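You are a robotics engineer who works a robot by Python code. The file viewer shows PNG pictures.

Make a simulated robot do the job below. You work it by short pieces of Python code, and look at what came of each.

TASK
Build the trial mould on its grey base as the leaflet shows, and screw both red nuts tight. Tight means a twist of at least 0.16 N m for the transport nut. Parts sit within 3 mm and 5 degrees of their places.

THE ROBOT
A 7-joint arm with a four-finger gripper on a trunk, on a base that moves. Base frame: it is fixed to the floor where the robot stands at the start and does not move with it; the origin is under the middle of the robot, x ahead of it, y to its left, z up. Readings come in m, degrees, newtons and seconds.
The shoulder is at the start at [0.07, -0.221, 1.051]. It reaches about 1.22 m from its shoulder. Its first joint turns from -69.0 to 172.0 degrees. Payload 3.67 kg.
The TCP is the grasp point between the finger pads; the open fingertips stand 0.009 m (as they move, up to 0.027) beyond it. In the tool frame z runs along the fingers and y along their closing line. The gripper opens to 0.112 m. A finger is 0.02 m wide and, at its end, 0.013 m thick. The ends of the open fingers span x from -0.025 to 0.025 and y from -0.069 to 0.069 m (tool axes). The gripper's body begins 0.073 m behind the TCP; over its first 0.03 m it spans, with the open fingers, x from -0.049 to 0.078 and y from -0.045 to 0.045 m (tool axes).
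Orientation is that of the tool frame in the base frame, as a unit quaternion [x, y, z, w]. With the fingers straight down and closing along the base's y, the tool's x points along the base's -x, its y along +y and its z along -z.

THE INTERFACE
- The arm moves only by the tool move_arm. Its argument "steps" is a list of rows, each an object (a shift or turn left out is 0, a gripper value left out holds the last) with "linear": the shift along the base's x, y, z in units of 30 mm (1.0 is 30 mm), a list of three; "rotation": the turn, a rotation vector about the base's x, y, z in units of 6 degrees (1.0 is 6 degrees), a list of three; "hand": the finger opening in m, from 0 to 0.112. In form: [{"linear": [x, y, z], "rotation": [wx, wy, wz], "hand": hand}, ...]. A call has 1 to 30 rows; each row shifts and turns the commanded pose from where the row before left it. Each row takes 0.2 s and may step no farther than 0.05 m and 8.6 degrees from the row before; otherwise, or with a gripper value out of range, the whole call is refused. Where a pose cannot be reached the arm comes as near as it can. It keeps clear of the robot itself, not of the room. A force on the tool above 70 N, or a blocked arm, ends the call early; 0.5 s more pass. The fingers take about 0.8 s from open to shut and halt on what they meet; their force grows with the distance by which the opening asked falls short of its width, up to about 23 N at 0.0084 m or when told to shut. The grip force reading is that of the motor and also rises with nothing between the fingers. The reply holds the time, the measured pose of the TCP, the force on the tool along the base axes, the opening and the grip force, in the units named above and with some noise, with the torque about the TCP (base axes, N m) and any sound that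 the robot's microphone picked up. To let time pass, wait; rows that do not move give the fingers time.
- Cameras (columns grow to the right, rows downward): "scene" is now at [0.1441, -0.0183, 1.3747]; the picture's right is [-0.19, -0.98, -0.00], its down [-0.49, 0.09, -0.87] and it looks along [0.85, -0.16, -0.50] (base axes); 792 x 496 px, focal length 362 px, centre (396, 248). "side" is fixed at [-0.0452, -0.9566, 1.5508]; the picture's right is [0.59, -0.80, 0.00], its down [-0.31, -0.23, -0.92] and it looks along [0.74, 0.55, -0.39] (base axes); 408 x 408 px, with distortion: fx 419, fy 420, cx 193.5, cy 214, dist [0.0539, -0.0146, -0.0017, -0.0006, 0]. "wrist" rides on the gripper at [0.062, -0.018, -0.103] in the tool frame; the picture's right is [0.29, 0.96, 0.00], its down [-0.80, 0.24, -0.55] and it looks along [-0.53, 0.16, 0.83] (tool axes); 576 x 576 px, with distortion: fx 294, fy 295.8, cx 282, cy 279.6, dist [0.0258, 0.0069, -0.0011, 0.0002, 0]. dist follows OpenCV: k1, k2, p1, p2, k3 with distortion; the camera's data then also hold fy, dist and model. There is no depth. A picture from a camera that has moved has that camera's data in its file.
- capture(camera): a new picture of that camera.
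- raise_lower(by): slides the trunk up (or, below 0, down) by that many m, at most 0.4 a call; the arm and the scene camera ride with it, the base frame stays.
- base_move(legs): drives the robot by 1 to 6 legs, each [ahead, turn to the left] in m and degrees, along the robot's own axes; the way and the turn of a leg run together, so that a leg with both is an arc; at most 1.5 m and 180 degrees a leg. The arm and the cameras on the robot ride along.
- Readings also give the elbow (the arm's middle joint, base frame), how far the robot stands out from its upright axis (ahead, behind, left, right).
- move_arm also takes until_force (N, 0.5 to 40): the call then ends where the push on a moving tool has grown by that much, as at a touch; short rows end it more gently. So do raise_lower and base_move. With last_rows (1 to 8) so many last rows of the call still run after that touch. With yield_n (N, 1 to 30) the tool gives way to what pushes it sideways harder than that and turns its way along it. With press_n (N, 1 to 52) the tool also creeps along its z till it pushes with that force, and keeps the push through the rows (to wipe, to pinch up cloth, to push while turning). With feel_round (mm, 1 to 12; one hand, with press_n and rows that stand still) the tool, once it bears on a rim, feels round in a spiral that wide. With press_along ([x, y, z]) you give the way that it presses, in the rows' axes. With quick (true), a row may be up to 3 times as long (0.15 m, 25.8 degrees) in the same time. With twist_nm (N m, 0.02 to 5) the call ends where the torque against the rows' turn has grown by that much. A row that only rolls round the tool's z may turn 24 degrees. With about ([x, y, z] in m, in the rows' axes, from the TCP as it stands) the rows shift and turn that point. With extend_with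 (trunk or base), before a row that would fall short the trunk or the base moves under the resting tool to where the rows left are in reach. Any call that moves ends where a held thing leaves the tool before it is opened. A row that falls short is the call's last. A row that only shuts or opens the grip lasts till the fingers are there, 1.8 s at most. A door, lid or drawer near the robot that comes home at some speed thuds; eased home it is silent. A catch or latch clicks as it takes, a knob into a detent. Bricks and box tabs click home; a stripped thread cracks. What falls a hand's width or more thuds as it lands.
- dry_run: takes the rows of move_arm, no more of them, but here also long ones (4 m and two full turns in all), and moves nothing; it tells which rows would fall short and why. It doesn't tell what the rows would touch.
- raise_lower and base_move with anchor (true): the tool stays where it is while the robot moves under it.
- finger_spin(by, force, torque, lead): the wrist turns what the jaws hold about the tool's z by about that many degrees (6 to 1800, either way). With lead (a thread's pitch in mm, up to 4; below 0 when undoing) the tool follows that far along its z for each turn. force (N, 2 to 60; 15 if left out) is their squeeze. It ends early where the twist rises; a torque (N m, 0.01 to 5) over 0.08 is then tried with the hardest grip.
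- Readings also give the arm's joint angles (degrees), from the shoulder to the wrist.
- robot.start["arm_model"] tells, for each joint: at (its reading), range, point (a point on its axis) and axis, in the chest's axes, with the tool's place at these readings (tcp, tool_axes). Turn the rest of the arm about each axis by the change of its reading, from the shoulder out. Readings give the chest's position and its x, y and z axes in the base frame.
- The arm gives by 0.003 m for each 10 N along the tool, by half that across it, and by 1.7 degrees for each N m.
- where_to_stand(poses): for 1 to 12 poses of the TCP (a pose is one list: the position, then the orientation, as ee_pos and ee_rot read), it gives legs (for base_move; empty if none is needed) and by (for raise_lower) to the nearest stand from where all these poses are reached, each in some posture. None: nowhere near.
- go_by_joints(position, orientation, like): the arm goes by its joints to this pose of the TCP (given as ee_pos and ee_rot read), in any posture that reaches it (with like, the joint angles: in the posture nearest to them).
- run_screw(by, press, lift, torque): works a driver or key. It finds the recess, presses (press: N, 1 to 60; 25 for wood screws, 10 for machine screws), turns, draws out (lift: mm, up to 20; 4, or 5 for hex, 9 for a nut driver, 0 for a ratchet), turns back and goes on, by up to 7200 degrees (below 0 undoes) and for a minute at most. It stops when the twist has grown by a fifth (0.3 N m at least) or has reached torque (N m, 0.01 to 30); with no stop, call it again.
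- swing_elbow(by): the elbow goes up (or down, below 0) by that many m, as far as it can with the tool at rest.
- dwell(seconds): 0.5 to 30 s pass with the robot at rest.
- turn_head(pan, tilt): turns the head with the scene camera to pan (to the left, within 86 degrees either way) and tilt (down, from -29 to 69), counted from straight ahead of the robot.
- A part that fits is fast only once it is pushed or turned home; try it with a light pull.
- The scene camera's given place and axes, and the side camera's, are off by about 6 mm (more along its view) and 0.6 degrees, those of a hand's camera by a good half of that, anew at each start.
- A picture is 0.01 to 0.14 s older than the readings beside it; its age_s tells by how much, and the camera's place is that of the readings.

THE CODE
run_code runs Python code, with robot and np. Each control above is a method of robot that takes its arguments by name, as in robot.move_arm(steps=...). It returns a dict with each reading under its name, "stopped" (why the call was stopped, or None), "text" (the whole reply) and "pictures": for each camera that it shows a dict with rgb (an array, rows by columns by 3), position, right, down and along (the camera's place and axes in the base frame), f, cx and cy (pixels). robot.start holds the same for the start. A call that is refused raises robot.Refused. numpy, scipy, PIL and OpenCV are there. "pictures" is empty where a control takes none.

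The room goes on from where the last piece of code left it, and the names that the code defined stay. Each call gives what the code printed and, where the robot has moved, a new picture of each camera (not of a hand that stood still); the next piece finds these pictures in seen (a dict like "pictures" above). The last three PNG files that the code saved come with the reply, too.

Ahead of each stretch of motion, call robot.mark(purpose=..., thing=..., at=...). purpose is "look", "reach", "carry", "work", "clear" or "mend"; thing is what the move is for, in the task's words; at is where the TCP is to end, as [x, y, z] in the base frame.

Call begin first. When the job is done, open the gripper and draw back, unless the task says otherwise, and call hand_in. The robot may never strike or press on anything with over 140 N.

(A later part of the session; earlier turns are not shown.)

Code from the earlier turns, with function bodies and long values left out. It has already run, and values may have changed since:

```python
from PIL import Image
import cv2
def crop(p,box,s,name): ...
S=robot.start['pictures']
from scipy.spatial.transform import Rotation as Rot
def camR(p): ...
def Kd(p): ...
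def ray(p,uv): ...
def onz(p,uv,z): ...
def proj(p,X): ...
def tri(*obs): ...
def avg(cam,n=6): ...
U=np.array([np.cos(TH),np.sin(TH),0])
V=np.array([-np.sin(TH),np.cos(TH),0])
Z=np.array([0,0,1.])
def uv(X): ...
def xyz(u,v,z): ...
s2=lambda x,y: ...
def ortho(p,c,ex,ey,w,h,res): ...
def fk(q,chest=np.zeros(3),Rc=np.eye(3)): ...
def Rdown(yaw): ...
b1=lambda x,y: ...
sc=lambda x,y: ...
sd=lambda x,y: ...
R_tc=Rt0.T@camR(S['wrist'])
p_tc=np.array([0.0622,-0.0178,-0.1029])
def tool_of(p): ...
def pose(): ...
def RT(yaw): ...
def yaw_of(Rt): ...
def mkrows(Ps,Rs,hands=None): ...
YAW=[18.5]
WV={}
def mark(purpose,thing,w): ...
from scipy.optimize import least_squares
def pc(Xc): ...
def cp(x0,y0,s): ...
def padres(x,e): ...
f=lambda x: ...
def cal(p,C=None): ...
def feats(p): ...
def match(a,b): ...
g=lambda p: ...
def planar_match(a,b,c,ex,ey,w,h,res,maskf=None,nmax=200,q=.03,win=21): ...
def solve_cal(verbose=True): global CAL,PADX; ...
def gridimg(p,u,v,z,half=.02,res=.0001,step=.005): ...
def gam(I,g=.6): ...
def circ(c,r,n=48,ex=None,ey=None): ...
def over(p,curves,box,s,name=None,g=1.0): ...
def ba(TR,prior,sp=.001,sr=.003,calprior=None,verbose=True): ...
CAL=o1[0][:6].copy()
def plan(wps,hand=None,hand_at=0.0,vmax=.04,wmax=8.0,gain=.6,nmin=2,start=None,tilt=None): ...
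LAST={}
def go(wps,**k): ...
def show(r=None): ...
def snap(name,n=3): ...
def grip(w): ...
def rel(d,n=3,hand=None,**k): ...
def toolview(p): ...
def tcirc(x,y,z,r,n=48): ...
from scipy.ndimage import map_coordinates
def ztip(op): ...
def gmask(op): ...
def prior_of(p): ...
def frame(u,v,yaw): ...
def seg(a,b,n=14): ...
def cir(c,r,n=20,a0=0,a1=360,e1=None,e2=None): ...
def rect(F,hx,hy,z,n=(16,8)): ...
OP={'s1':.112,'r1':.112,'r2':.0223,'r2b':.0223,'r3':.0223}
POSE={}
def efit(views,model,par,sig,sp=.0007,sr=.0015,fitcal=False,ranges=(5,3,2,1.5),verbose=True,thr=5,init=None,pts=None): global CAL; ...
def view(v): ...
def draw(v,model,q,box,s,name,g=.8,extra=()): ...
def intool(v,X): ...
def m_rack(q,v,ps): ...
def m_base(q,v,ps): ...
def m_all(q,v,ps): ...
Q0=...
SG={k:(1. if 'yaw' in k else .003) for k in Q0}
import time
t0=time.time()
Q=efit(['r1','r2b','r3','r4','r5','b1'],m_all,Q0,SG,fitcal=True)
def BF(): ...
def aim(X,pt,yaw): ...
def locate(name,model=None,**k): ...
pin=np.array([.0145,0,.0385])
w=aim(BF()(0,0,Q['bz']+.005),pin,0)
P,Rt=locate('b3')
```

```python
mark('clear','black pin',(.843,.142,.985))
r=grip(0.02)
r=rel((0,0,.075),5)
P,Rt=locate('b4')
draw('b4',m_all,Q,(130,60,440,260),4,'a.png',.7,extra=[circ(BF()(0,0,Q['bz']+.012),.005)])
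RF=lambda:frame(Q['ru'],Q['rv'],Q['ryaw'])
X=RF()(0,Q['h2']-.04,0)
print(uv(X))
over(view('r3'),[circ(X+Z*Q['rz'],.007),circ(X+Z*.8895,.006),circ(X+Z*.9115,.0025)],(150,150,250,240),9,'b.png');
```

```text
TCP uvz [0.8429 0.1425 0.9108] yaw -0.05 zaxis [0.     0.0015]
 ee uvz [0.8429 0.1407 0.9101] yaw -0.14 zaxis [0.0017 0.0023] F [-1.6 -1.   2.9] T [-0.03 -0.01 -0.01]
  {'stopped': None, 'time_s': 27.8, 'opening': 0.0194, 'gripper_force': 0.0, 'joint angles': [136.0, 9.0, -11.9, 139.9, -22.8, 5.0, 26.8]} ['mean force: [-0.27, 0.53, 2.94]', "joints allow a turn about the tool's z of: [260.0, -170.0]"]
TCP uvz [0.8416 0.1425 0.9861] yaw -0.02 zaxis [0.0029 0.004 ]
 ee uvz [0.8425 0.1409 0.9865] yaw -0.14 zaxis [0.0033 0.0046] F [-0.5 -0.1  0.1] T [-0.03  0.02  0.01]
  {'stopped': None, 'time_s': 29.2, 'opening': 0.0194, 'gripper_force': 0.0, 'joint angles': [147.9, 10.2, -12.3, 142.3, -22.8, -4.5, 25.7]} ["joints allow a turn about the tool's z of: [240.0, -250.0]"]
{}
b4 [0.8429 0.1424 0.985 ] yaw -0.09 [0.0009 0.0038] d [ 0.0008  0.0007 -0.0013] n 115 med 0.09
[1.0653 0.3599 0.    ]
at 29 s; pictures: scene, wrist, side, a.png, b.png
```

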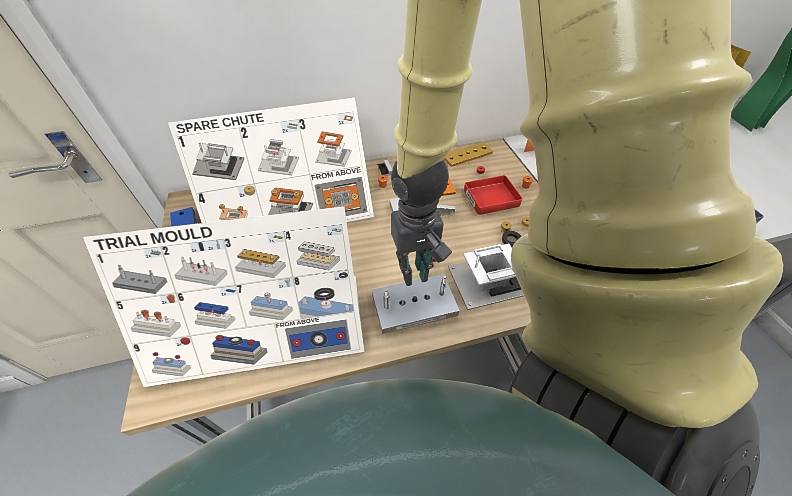

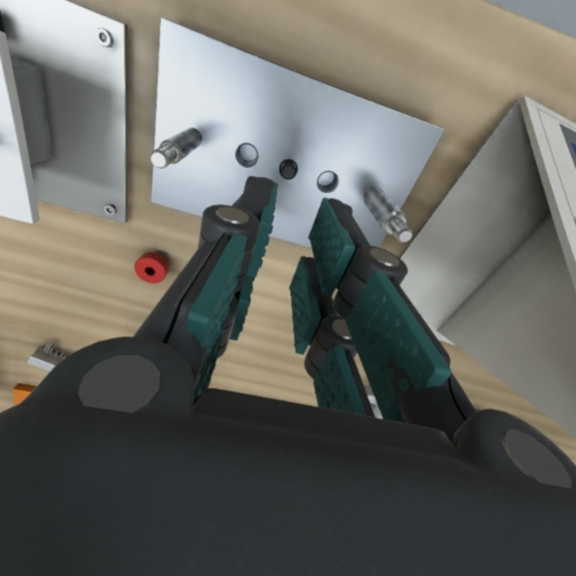

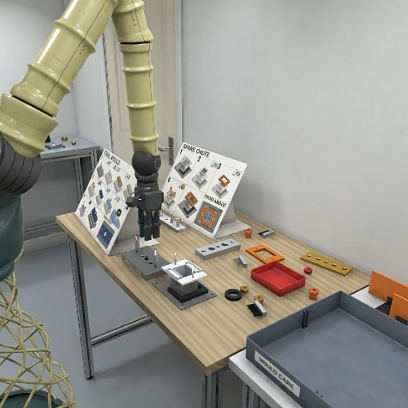

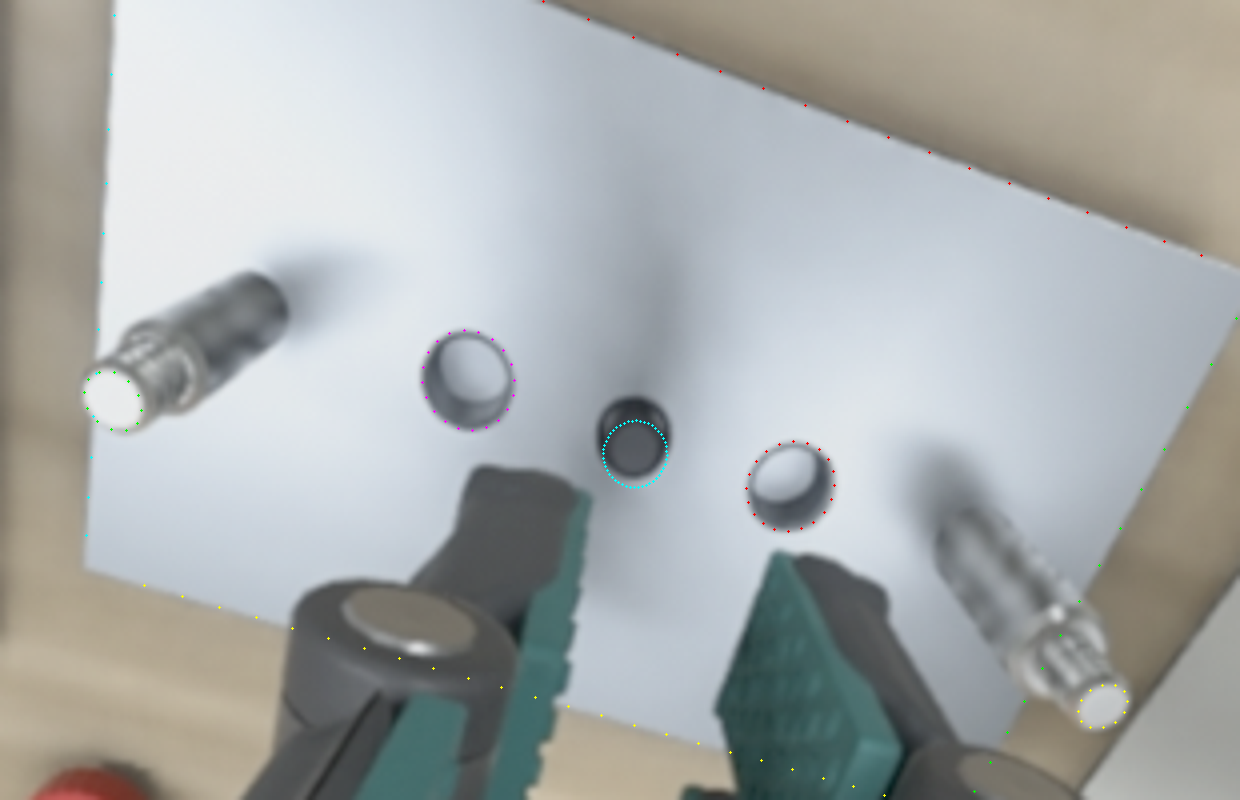

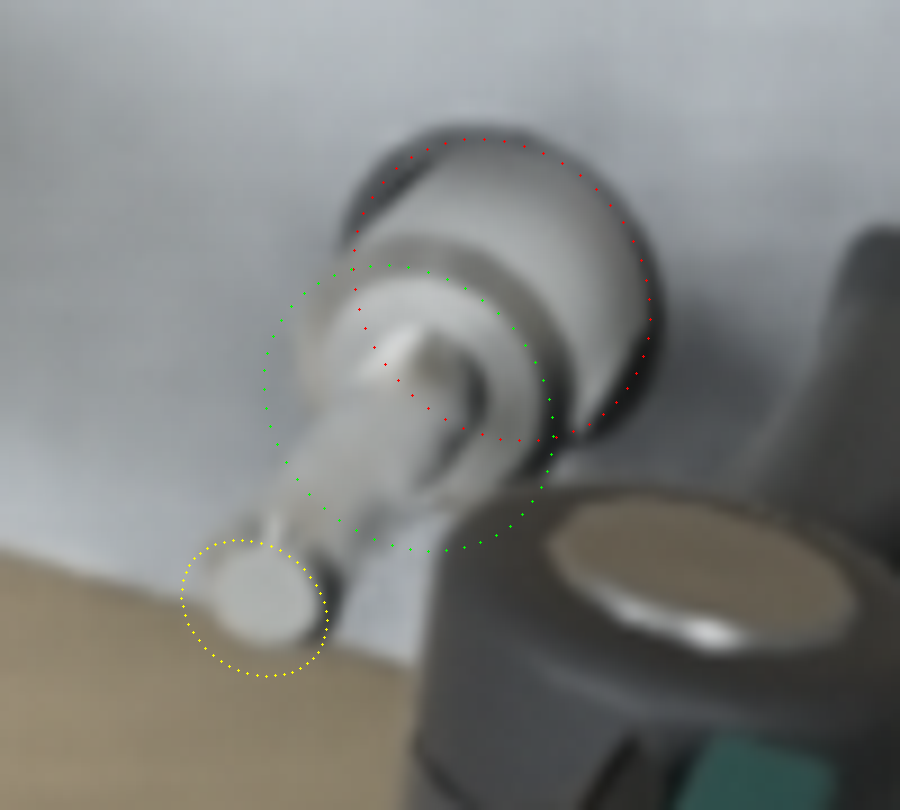

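```python
C1=RF()(0,Q['h2']-.04,0);C2=RF()(0,Q['h2']+.04,0)
w=aim(C1+Z*.918,(.015,0,0),0)
mark('reach','steel core pin',w)
r=go([(.985,.155,1.0,0),(1.07,.26,.99,0),(w[0],w[1]-.005,.965,0),(w[0],w[1],.948,0)],start=POSE['b4'])
P,Rt=locate('r6')
print(intool('r6',C1+Z*.911))
draw('r6',m_all,Q,(130,60,440,260),4,'a.png',.7,extra=[circ(C1+Z*.911,.0025)]);
```

```text
TCP uvz [1.0802 0.3597 0.9479] yaw -0.10 zaxis [0.0015 0.0041]
 ee uvz [1.0797 0.3592 0.9486] yaw -0.14 zaxis [0.0017 0.0023] F [-1.1  0.2 -0.2] T [-0.01  0.04 -0.03]
  {'stopped': None, 'time_s': 32.2, 'opening': 0.0194, 'gripper_force': 0.1, 'joint angles': [130.3, 3.4, 5.9, 103.4, -14.2, -27.8, 32.7]} ["joints allow a turn about the tool's z of: [130.0, -240.0]"]
{}
r6 [1.0805 0.3594 0.9476] yaw -0.03 [0.0016 0.0028] d [ 0.0005 -0.     -0.0006] n 53 med 0.06
[0.0152 0.0004 0.0366]
at 32 s; pictures: scene, wrist, side, a.png
```

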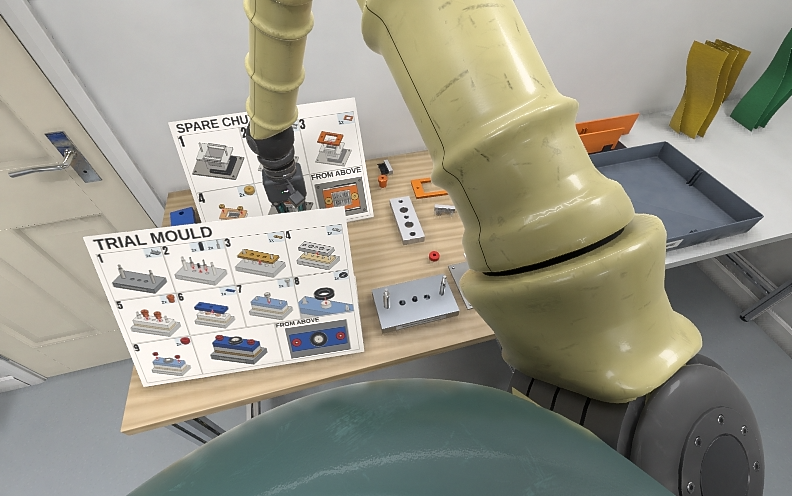

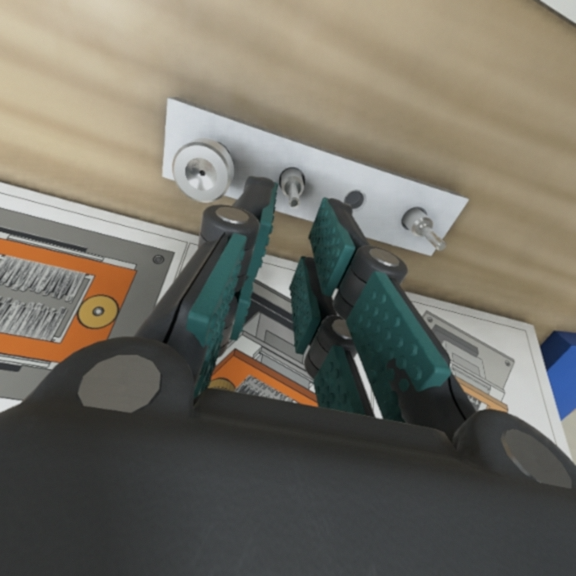

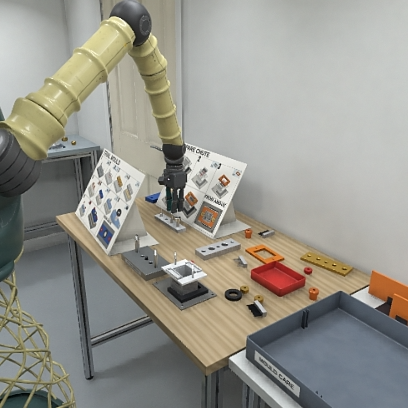

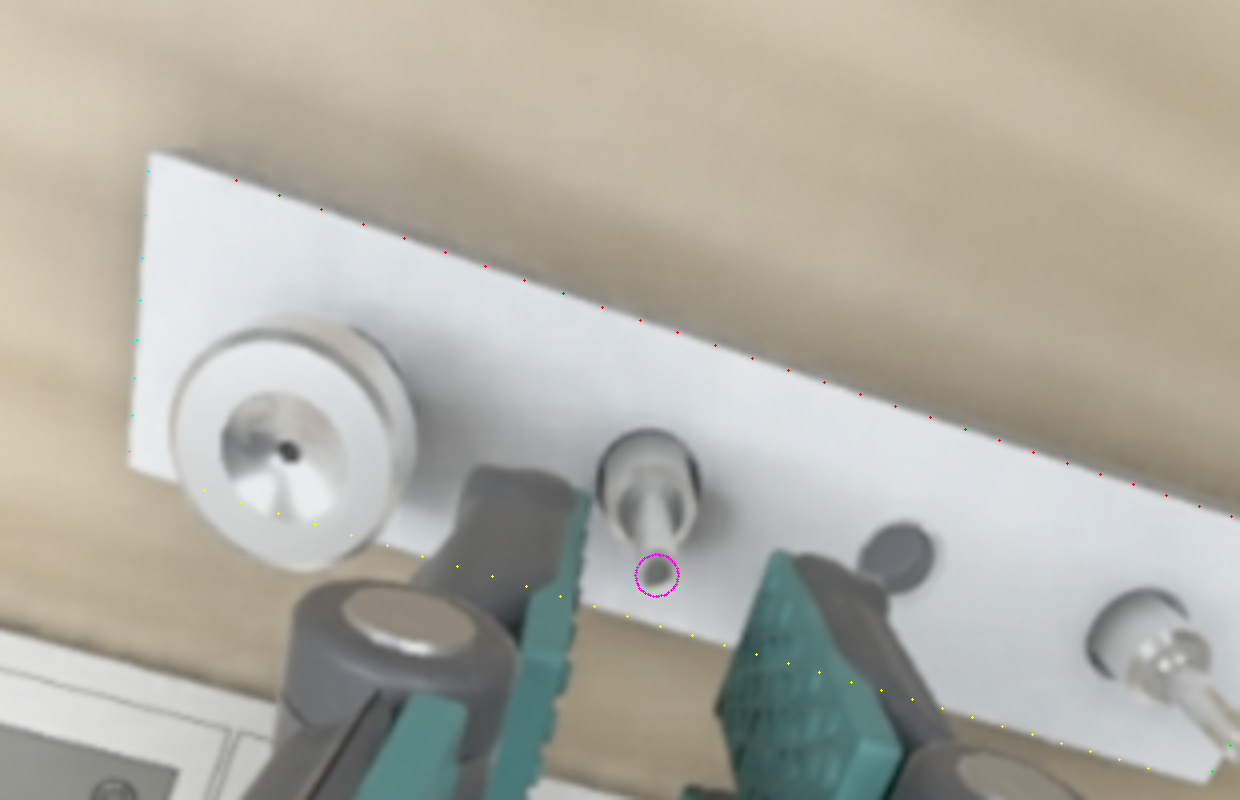

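```python
r=rel((-.0003,.0003,-.0293),4)
r=grip(0.0)
P,Rt=locate('r7');pin=intool('r7',C1+Z*.862);print('pin bottom in tool',pin,intool('r7',C1+Z*.911))
draw('r7',m_all,Q,(230,140,370,270),7,'a.png',.7,extra=[circ(C1+Z*.9105,.0025),circ(C1+Z*.888,.006),circ(C1+Z*Q['rz'],.0075)]);
if .002<r['opening']<.007:
    mark('carry','steel core pin',(1.08,.36,.978))
    r=rel((0,0,.06),5);snap('r8')
    over(toolview(WV['r8']),[tcirc(*intool('r7',C1+Z*z),rr) for z,rr in((.9105,.0025),(.888,.006),(.862,.006))],(230,140,370,270),7,'b.png',.7)
```

```text
TCP uvz [1.0796 0.3602 0.9191] yaw 0.07 zaxis [0.0005 0.0042]
 ee uvz [1.0794 0.3592 0.9189] yaw -0.14 zaxis [0.0017 0.0023] F [-0.1 -0.3  0. ] T [ 0.03 -0.01  0.03]
  {'stopped': None, 'time_s': 33.5, 'opening': 0.0194, 'gripper_force': 0.0, 'joint angles': [127.5, 3.0, 5.6, 102.7, -14.2, -25.7, 32.7]} ["joints allow a turn about the tool's z of: [140.0, -240.0]"]
TCP uvz [1.0801 0.3601 0.9197] yaw 0.00 zaxis [-0.001  0.006]
 ee uvz [1.0798 0.3586 0.9201] yaw -0.14 zaxis [-0.0026  0.0036] F [ 0.2 -0.3 -0.2] T [-0.01 -0.    0.  ]
  {'stopped': None, 'time_s': 34.0, 'opening': 0.0051, 'gripper_force': 20.7, 'joint angles': [127.6, 3.0, 5.6, 102.7, -14.2, -25.7, 32.6]} ['mean force: [0.09, 0.07, 0.12]', "joints allow a turn about the tool's z of: [140.0, -240.0]"]
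{}
r7 [1.0806 0.359  0.9187] yaw 0.01 [-0.0018  0.0043] d [ 0.0006 -0.0003 -0.0012] n 49 med 0.04
pin bottom in tool [0.0152 0.0006 0.0567] [0.0153 0.0008 0.0077]
TCP uvz [1.0804 0.361  0.9794] yaw -0.06 zaxis [0.003  0.0032]
 ee uvz [1.0788 0.3585 0.9799] yaw -0.14 zaxis [-0.0006  0.0039] F [ 0.4 -0.1 -0.5] T [-0.02  0.05  0.  ]
  {'stopped': None, 'time_s': 35.4, 'opening': 0.0051, 'gripper_force': 21.0, 'joint angles': [133.2, 3.5, 6.0, 104.1, -13.4, -30.0, 32.0]} ["joints allow a turn about the tool's z of: [120.0, -240.0]"]
at 35 s; pictures: scene, wrist, side, a.png, b.png
```

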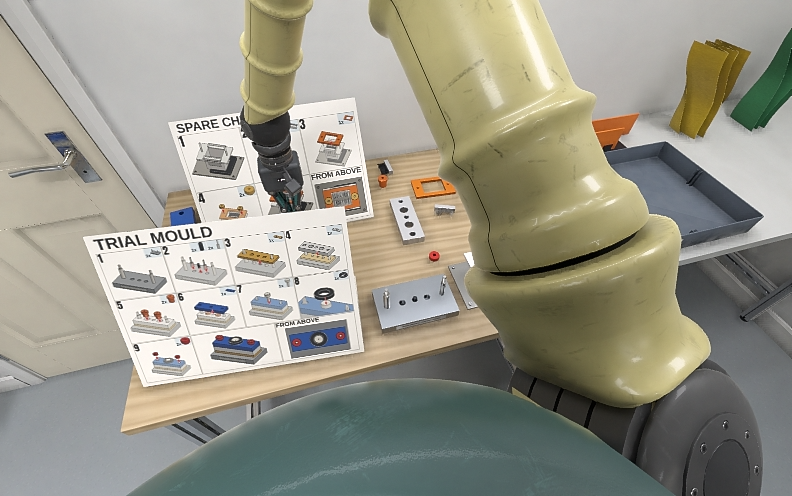

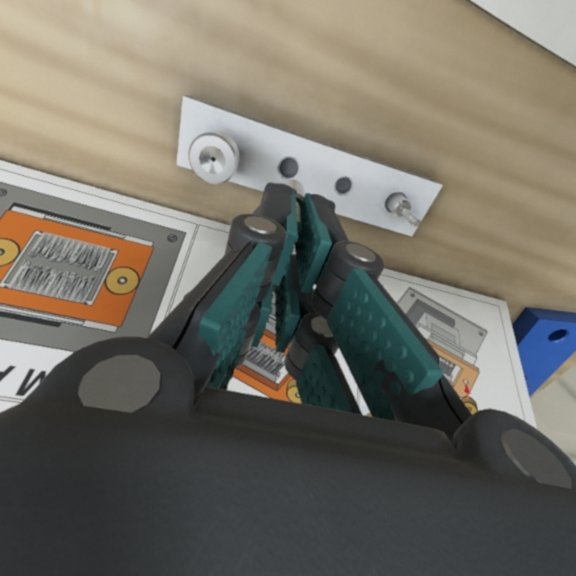

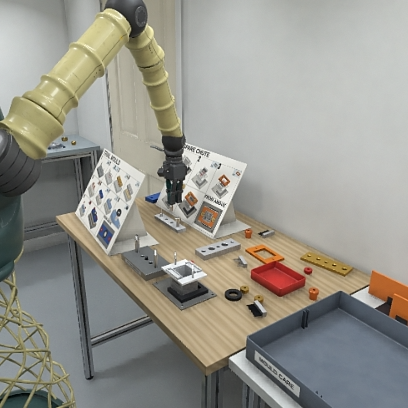

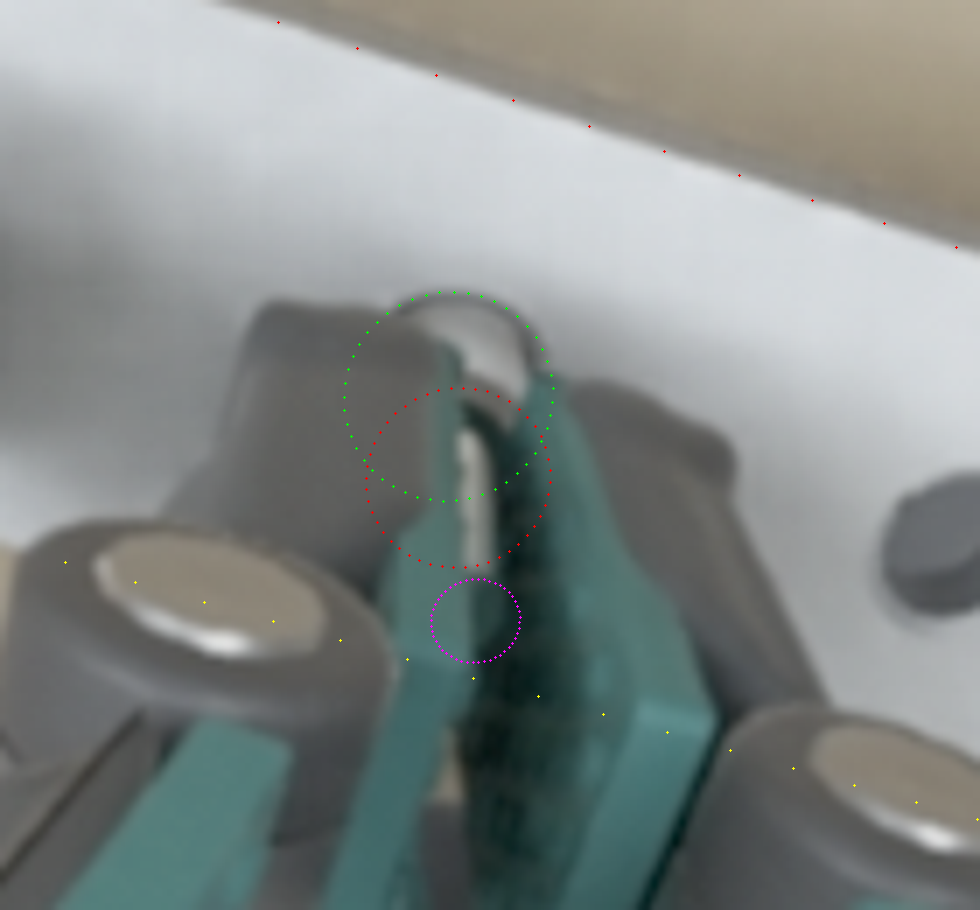

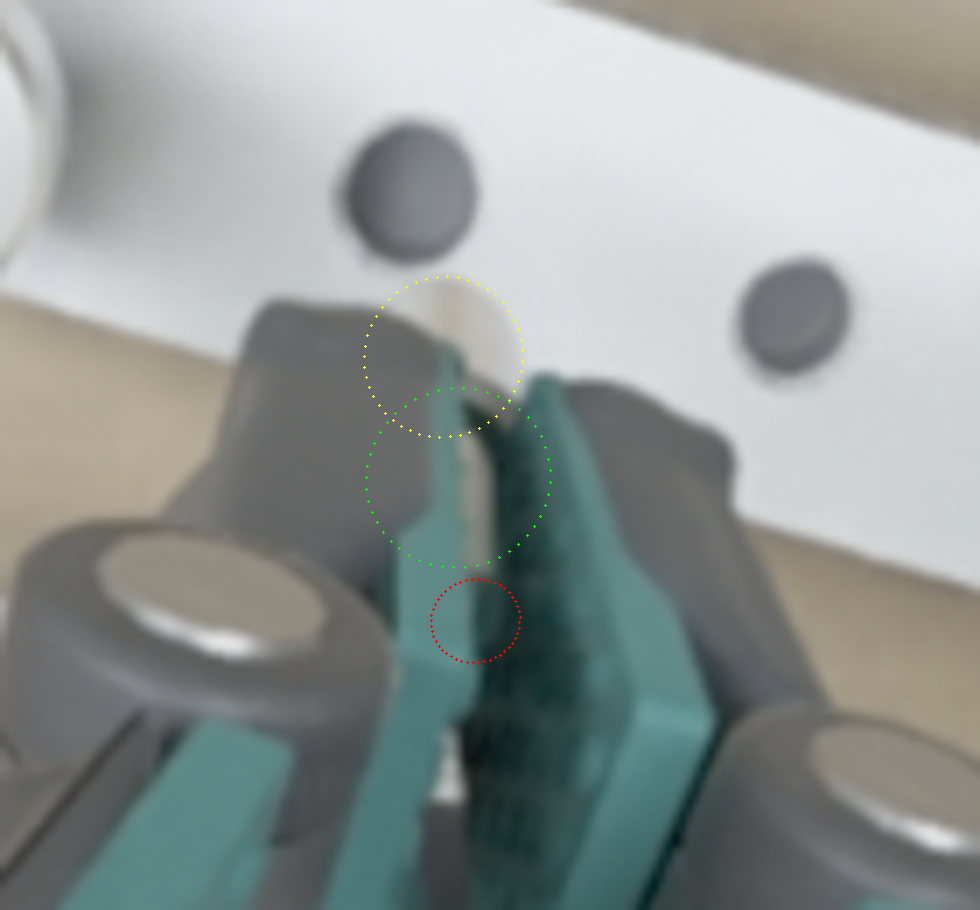

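```python
efit(['r8'],m_all,Q,{},sp=.001)
HR=BF()(0,-Q['hp'],Q['bz']);HL=BF()(0,Q['hp'],Q['bz'])
w=aim(HR+Z*.012,pin,55);print(w)
mark('carry','steel core pin',(w[0],w[1],.926))
r=go([(1.07,.26,1.0,10),(.98,.15,1.01,30),(w[0]+.02,w[1],1.0,52),(w[0],w[1],.975,55),w],start=POSE['r8'])
P,Rt=locate('b5');print('pin tip - hole',uv(P+Rt@pin-HR))
draw('b5',m_all,Q,(100,0,500,340),3,'a.png',extra=[circ(HR,.0074)]);
```

```text
{}
r8 [1.0799 0.3603 0.9789] yaw -0.02 [0.0011 0.0034] d [ 0.0003  0.0005 -0.0007] n 58 med 0.06
(np.float64(0.8369156701161364), np.float64(0.12577896278716866), np.float64(0.9493948234312914), 55)
TCP uvz [0.8354 0.1263 0.9485] yaw 54.82 zaxis [ 0.0025 -0.0018]
 ee uvz [0.8366 0.1234 0.9489] yaw 54.86 zaxis [ 0.0008 -0.0044] F [ 0.8  0.3 -0.4] T [-0.01  0.01 -0.01]
  {'stopped': None, 'time_s': 38.6, 'opening': 0.0051, 'gripper_force': 20.9, 'joint angles': [141.9, 9.3, -14.7, 142.3, -50.2, 2.3, -3.1]} ["joints allow a turn about the tool's z of: [310.0, -210.0]"]
{}
b5 [0.8363 0.124  0.948 ] yaw 54.81 [ 0.0014 -0.0052] d [ 0.0004 -0.0009 -0.0007] n 57 med 0.12
pin tip - hole [-0.0006 -0.002   0.0106]
at 39 s; pictures: scene, wrist, side, a.png
```

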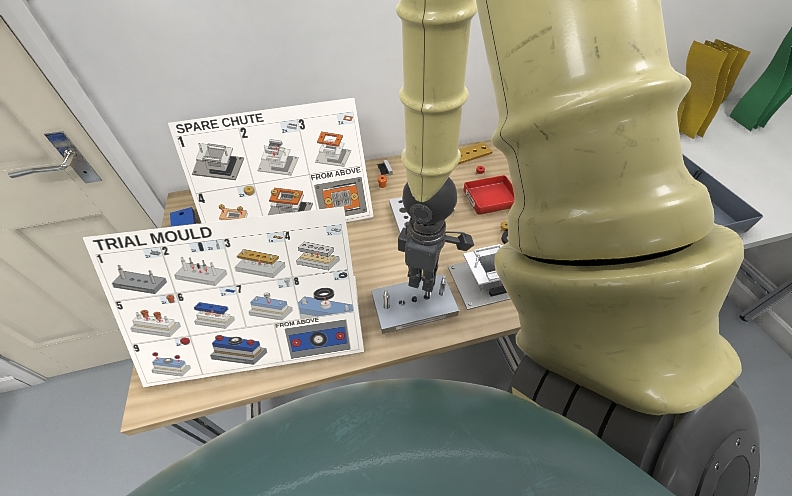

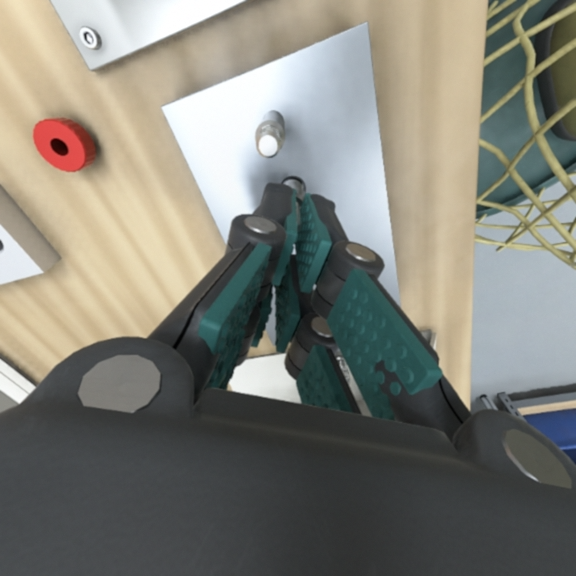

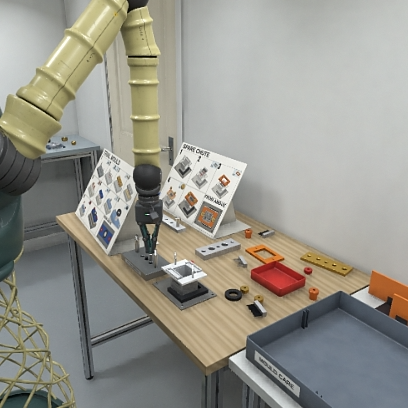

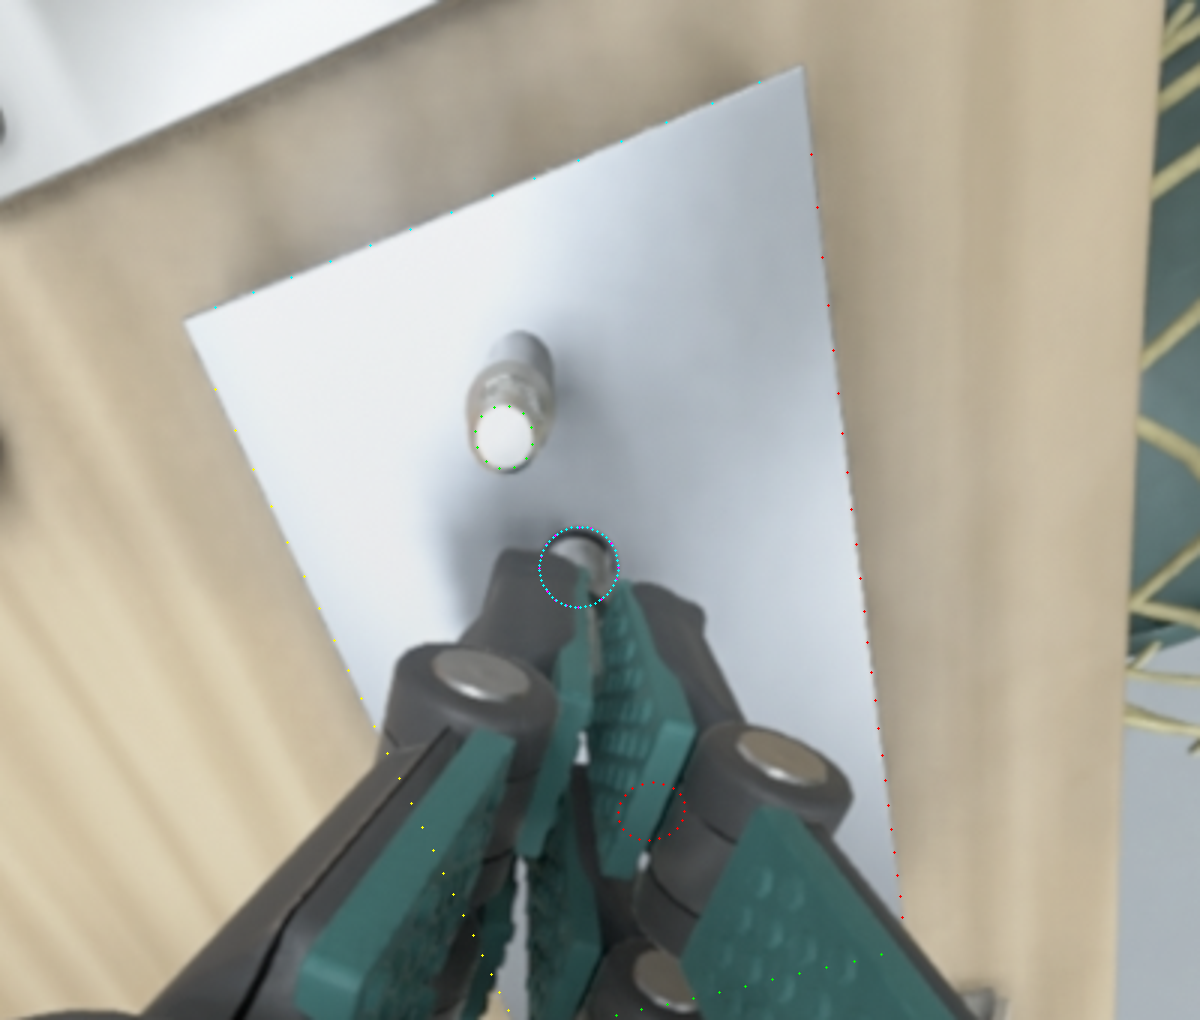

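```python
def down(dxy,dz,F=4,step=.004,**k):
    n=max(2,int(np.ceil(dz/step)))
    rows=[{'linear':[float(x) for x in (xyz(dxy[0],dxy[1],0)*(i==0)-Z*dz/(n-.5)*(.5 if i==0 else 1))/.03]} for i in range(n)]
    r=robot.move_arm(steps=rows,until_force=F,**k);show(r);return r
e=uv(P+Rt@pin-HR)
r=rel((-e[0],-e[1],-(e[2]-.0045)),2)
P,Rt=locate('b6');e=uv(P+Rt@pin-HR);print('err',e)
if np.hypot(*e[:2])<.0012:
    r=down(-e[:2],e[2]+.015)
    P,Rt=locate('b7');e=uv(P+Rt@pin-HR);print('err',e)
    draw('b7',m_all,Q,(200,100,400,290),5,'a.png',extra=[circ(HR,.0074)]);
```

```text
TCP uvz [0.8371 0.1284 0.9428] yaw 54.84 zaxis [ 0.0008 -0.0037]
 ee uvz [0.8369 0.1271 0.943 ] yaw 54.86 zaxis [ 0.0036 -0.0048] F [ 0.1 -0.2  0. ] T [ 0.02  0.01 -0.01]
  {'stopped': None, 'time_s': 39.4, 'opening': 0.0051, 'gripper_force': 20.7, 'joint angles': [140.7, 8.5, -14.5, 142.0, -49.8, 3.2, -2.9]} ["joints allow a turn about the tool's z of: [310.0, -190.0]"]
{}
b6 [0.8379 0.1272 0.9418] yaw 54.82 [ 0.001  -0.0072] d [ 0.0008 -0.0005 -0.0011] n 59 med 0.08
err [0.001  0.001  0.0045]
at 39 s; pictures: scene, wrist, side
```

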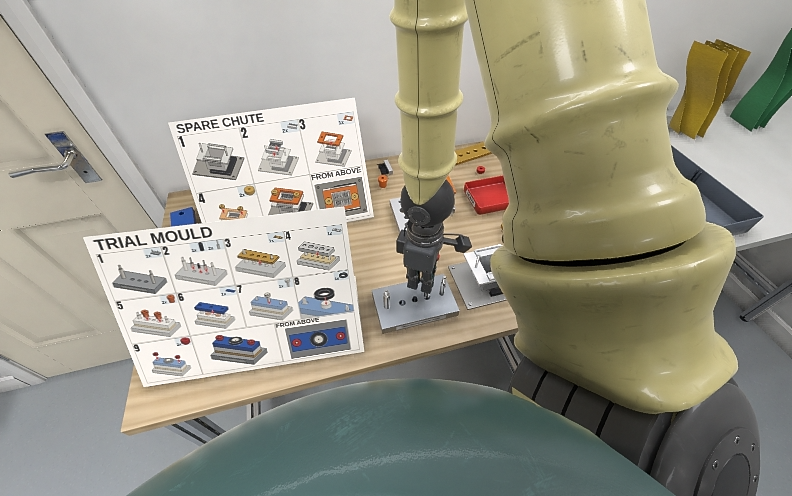

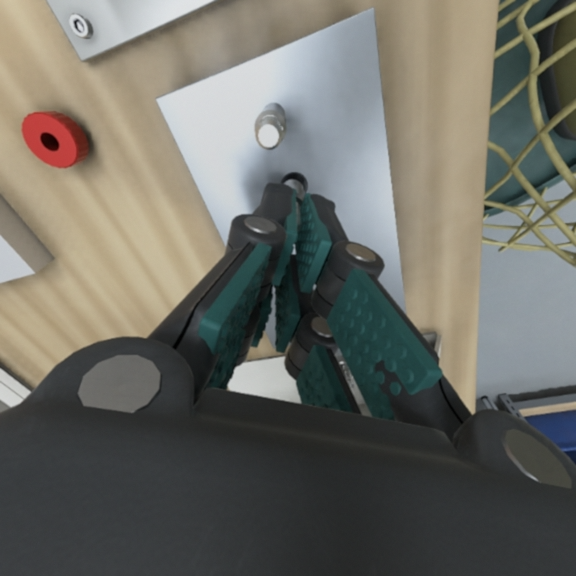

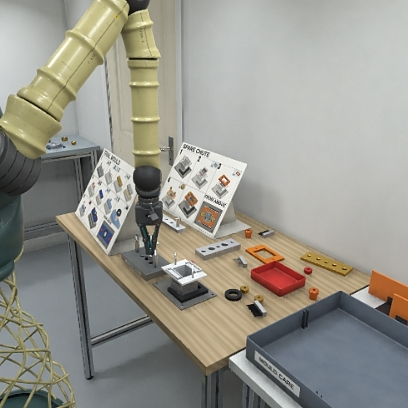

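```python
r=robot.dwell(seconds=.5);LAST['r']=r
P,Rt=locate('b6b');e=uv(P+Rt@pin-HR);print('err',e)
if np.hypot(*e[:2])<.002:
    r=down(-e[:2]*.85,e[2]+.015)
    P,Rt=locate('b7');e=uv(P+Rt@pin-HR);print('err',e)
    draw('b7',m_all,Q,(200,100,400,290),5,'a.png',extra=[circ(HR,.0074)]);
```

```text
{}
b6b [0.8375 0.1277 0.9416] yaw 54.82 [ 0.0011 -0.0064] d [ 0.0006 -0.0001 -0.0013] n 60 med 0.09
err [0.0006 0.0016 0.0043]
TCP uvz [0.8366 0.1277 0.9359] yaw 54.88 zaxis [-0.0001 -0.0013]
 ee uvz [0.8369 0.1254 0.9374] yaw 54.86 zaxis [ 0.0008 -0.0044] F [-2.   0.3  0.3] T [-0.03  0.07 -0.01]
  {'stopped': "stopped in row 4: the force on the tool changed by as much as was asked; the commanded pose now lies on the row's line, as far along as the tool got", 'time_s': 41.1, 'opening': 0.0051, 'gripper_force': 20.6, 'joint angles': [139.7, 8.2, -14.9, 141.8, -49.7, 4.3, -3.1]} ["joints allow a turn about the tool's z of: [310.0, -170.0]"]
{}
b7 [0.8369 0.1258 0.9356] yaw 54.82 [ 0.0008 -0.0051] d [ 0.0002 -0.0008 -0.0011] n 55 med 0.08
err [ 0.     -0.0002 -0.0018]
at 41 s; pictures: scene, wrist, side, a.png
```

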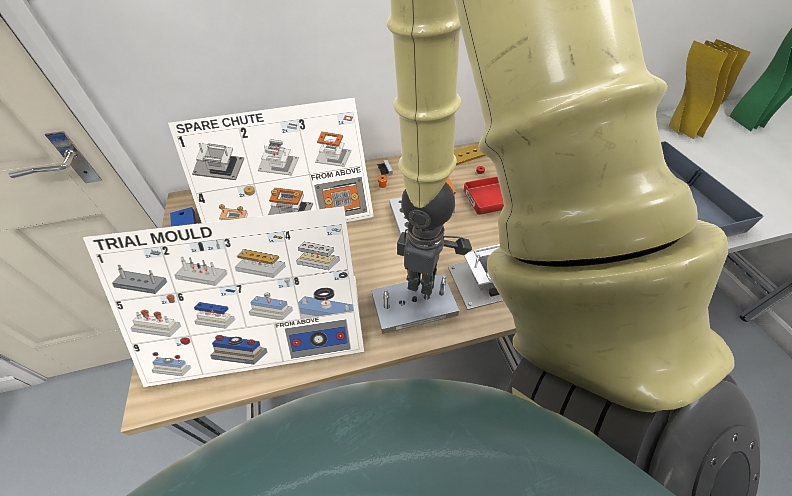

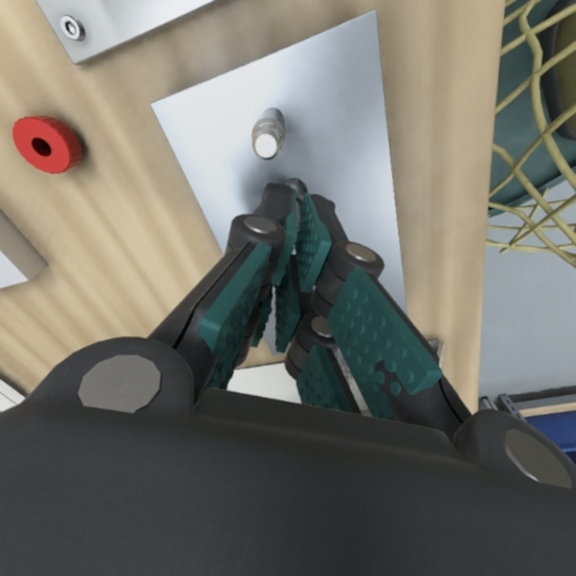

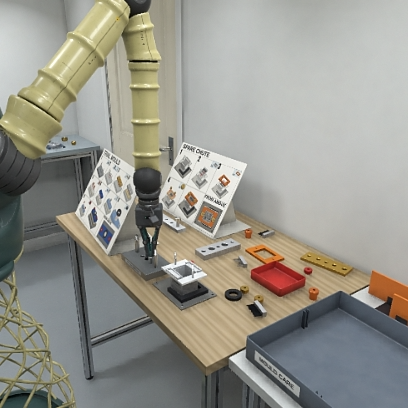

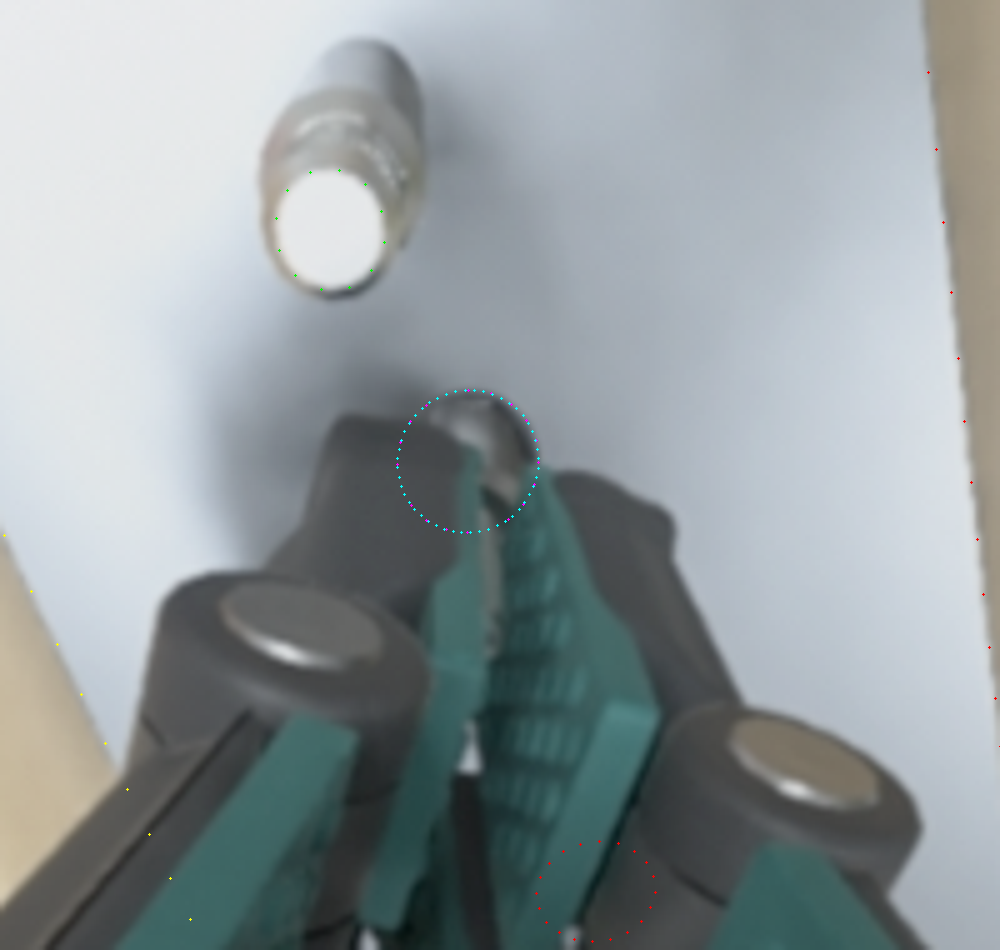

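```python
r=down((-.0005,.0002),.013,F=6)
P,Rt=locate('b8');e=uv(P+Rt@pin-HR);print('err',e)
draw('b8',m_all,Q,(200,100,400,290),5,'a.png',extra=[circ(HR,.0074)]);
```

```text
TCP uvz [0.8369 0.1279 0.9237] yaw 54.84 zaxis [ 0.0024 -0.0011]
 ee uvz [0.8362 0.1252 0.9249] yaw 54.86 zaxis [ 0.0008 -0.0044] F [0.  0.2 1.3] T [-0.05  0.03  0.03]
  {'stopped': "stopped in row 4: the force on the tool changed by as much as was asked; the commanded pose now lies on the row's line, as far along as the tool got", 'time_s': 42.8, 'opening': 0.0051, 'gripper_force': 20.9, 'joint angles': [137.5, 7.0, -15.2, 141.4, -49.0, 6.4, -3.1]} ["joints allow a turn about the tool's z of: [320.0, -140.0]"]
{}
b8 [0.8368 0.1261 0.9237] yaw 54.84 [ 0.     -0.0061] d [ 0.0002 -0.0004 -0.0006] n 52 med 0.11
err [-0.0002  0.     -0.0136]
at 43 s; pictures: scene, wrist, side, a.png
```

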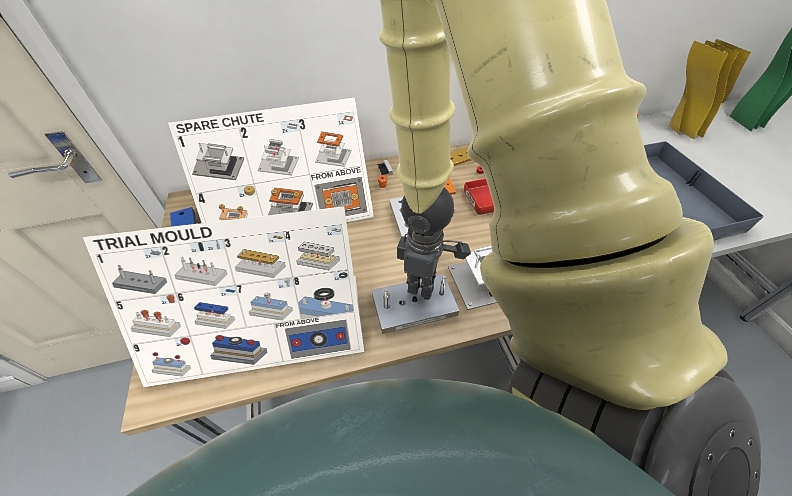

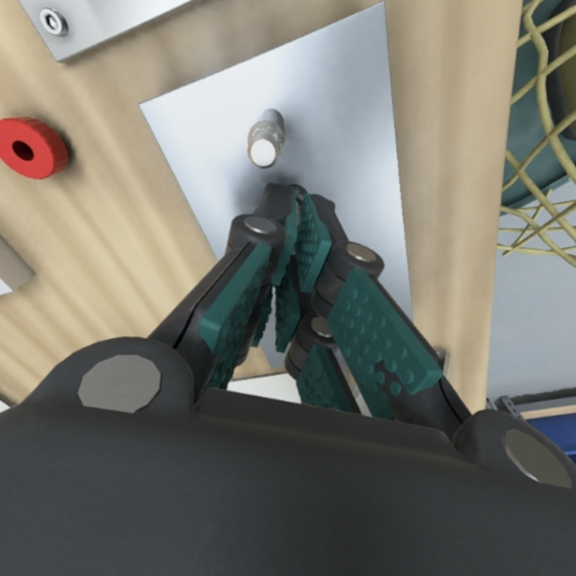

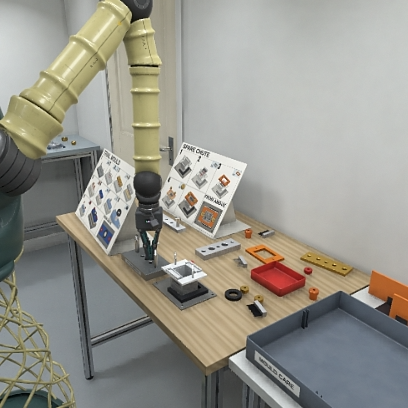

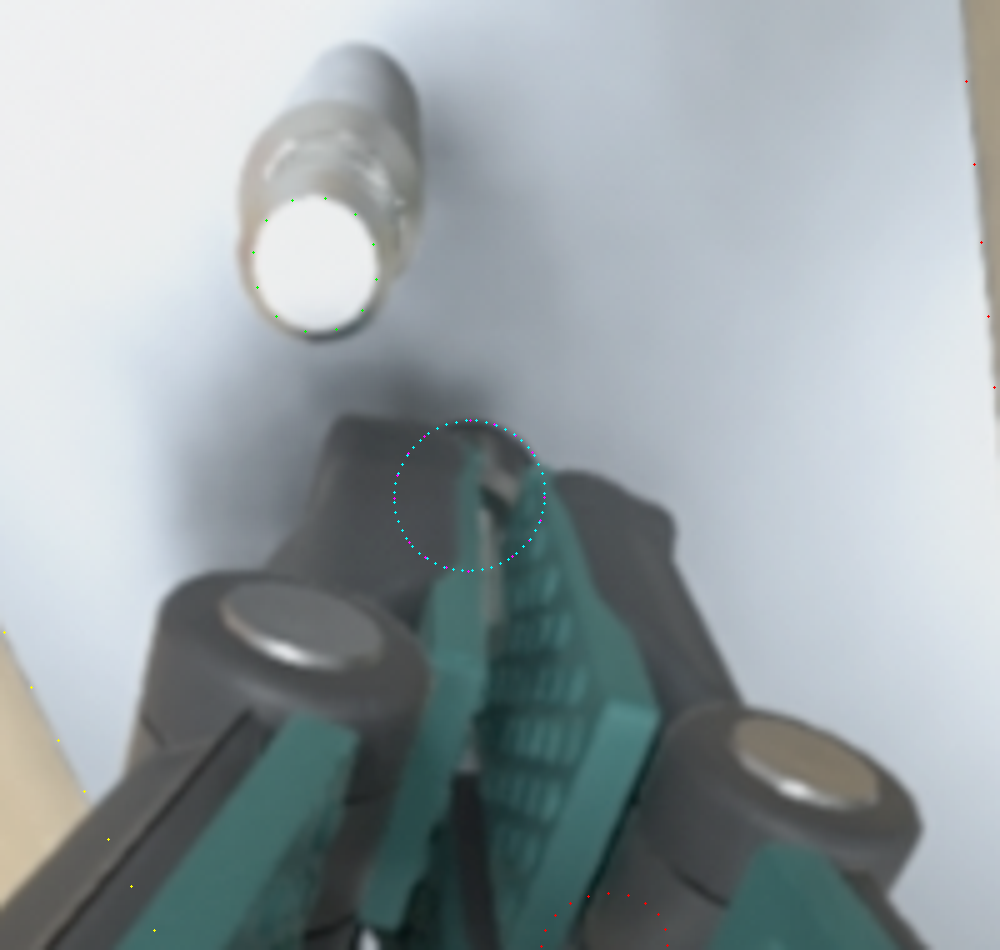

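```python
def go(wps,settle=0,**k):
    mk={a:k.pop(a) for a in list(k) if a in('until_force',)}
    rows,Qp=plan(wps,**k);rows+= [{} for _ in range(settle)]
    for i in range(0,len(rows),30):
        d=robot.dry_run(steps=rows[i:i+30])
        if 'every row is in reach' not in d['text']:
            print('DRY:',d['text']); raise RuntimeError('dry run')
        r=robot.move_arm(steps=rows[i:i+30],**mk)
        if r['stopped']: break
    YAW[0]=wps[-1][3]
    show(r);return r
mark('clear','steel core pin',(.837,.126,.985))
r=grip(0.017)
w=aim(C2+Z*.918,(.015,0,0),0);a=uv(P)
mark('reach','second steel core pin',w)
r=go([(a[0],a[1],.965,55),(a[0]+.02,a[1],.995,52),(.98,.15,1.005,30),(1.07,.27,.995,8),(w[0],w[1]-.006,.967,0),(w[0],w[1],.948,0)],start=POSE['b8'],settle=1)
P,Rt=locate('r9')
e=intool('r9',C2+Z*.911);print(e)
draw('r9',m_all,Q,(100,60,410,260),4,'a.png',.7,extra=[circ(C2+Z*.911,.0025),circ(C2+Z*Q['rz'],.0075)]);
```

```text
TCP uvz [0.8355 0.1273 0.9256] yaw 54.91 zaxis [0.0038 0.0045]
 ee uvz [0.8365 0.1249 0.9252] yaw 54.86 zaxis [0.0032 0.0024] F [-0.2  0.3 -0.2] T [ 0.03 -0.01 -0.01]
  {'stopped': None, 'time_s': 43.5, 'opening': 0.0169, 'gripper_force': 0.2, 'joint angles': [137.6, 7.3, -15.2, 141.5, -49.2, 6.8, -3.2]} ['mean force: [0.1, -0.32, 0.14]', "joints allow a turn about the tool's z of: [320.0, -140.0]"]
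TCP uvz [1.0798 0.4406 0.9476] yaw 0.15 zaxis [0.0051 0.0021]
 ee uvz [1.0801 0.4392 0.9498] yaw 0.08 zaxis [0.0039 0.0006] F [-0.2 -0.3 -0.3] T [0.03 0.02 0.01]
  {'stopped': None, 'time_s': 47.3, 'opening': 0.0169, 'gripper_force': 0.3, 'joint angles': [128.4, -2.3, 9.3, 98.4, -11.7, -30.6, 36.3]} ["joints allow a turn about the tool's z of: [100.0, -250.0]"]
{}
r9 [1.0811 0.441  0.9492] yaw 0.18 [0.0047 0.001 ] d [0.0012 0.001  0.0006] n 55 med 0.04
[ 0.0153 -0.0011  0.0382]
at 47 s; pictures: scene, wrist, side, a.png
```

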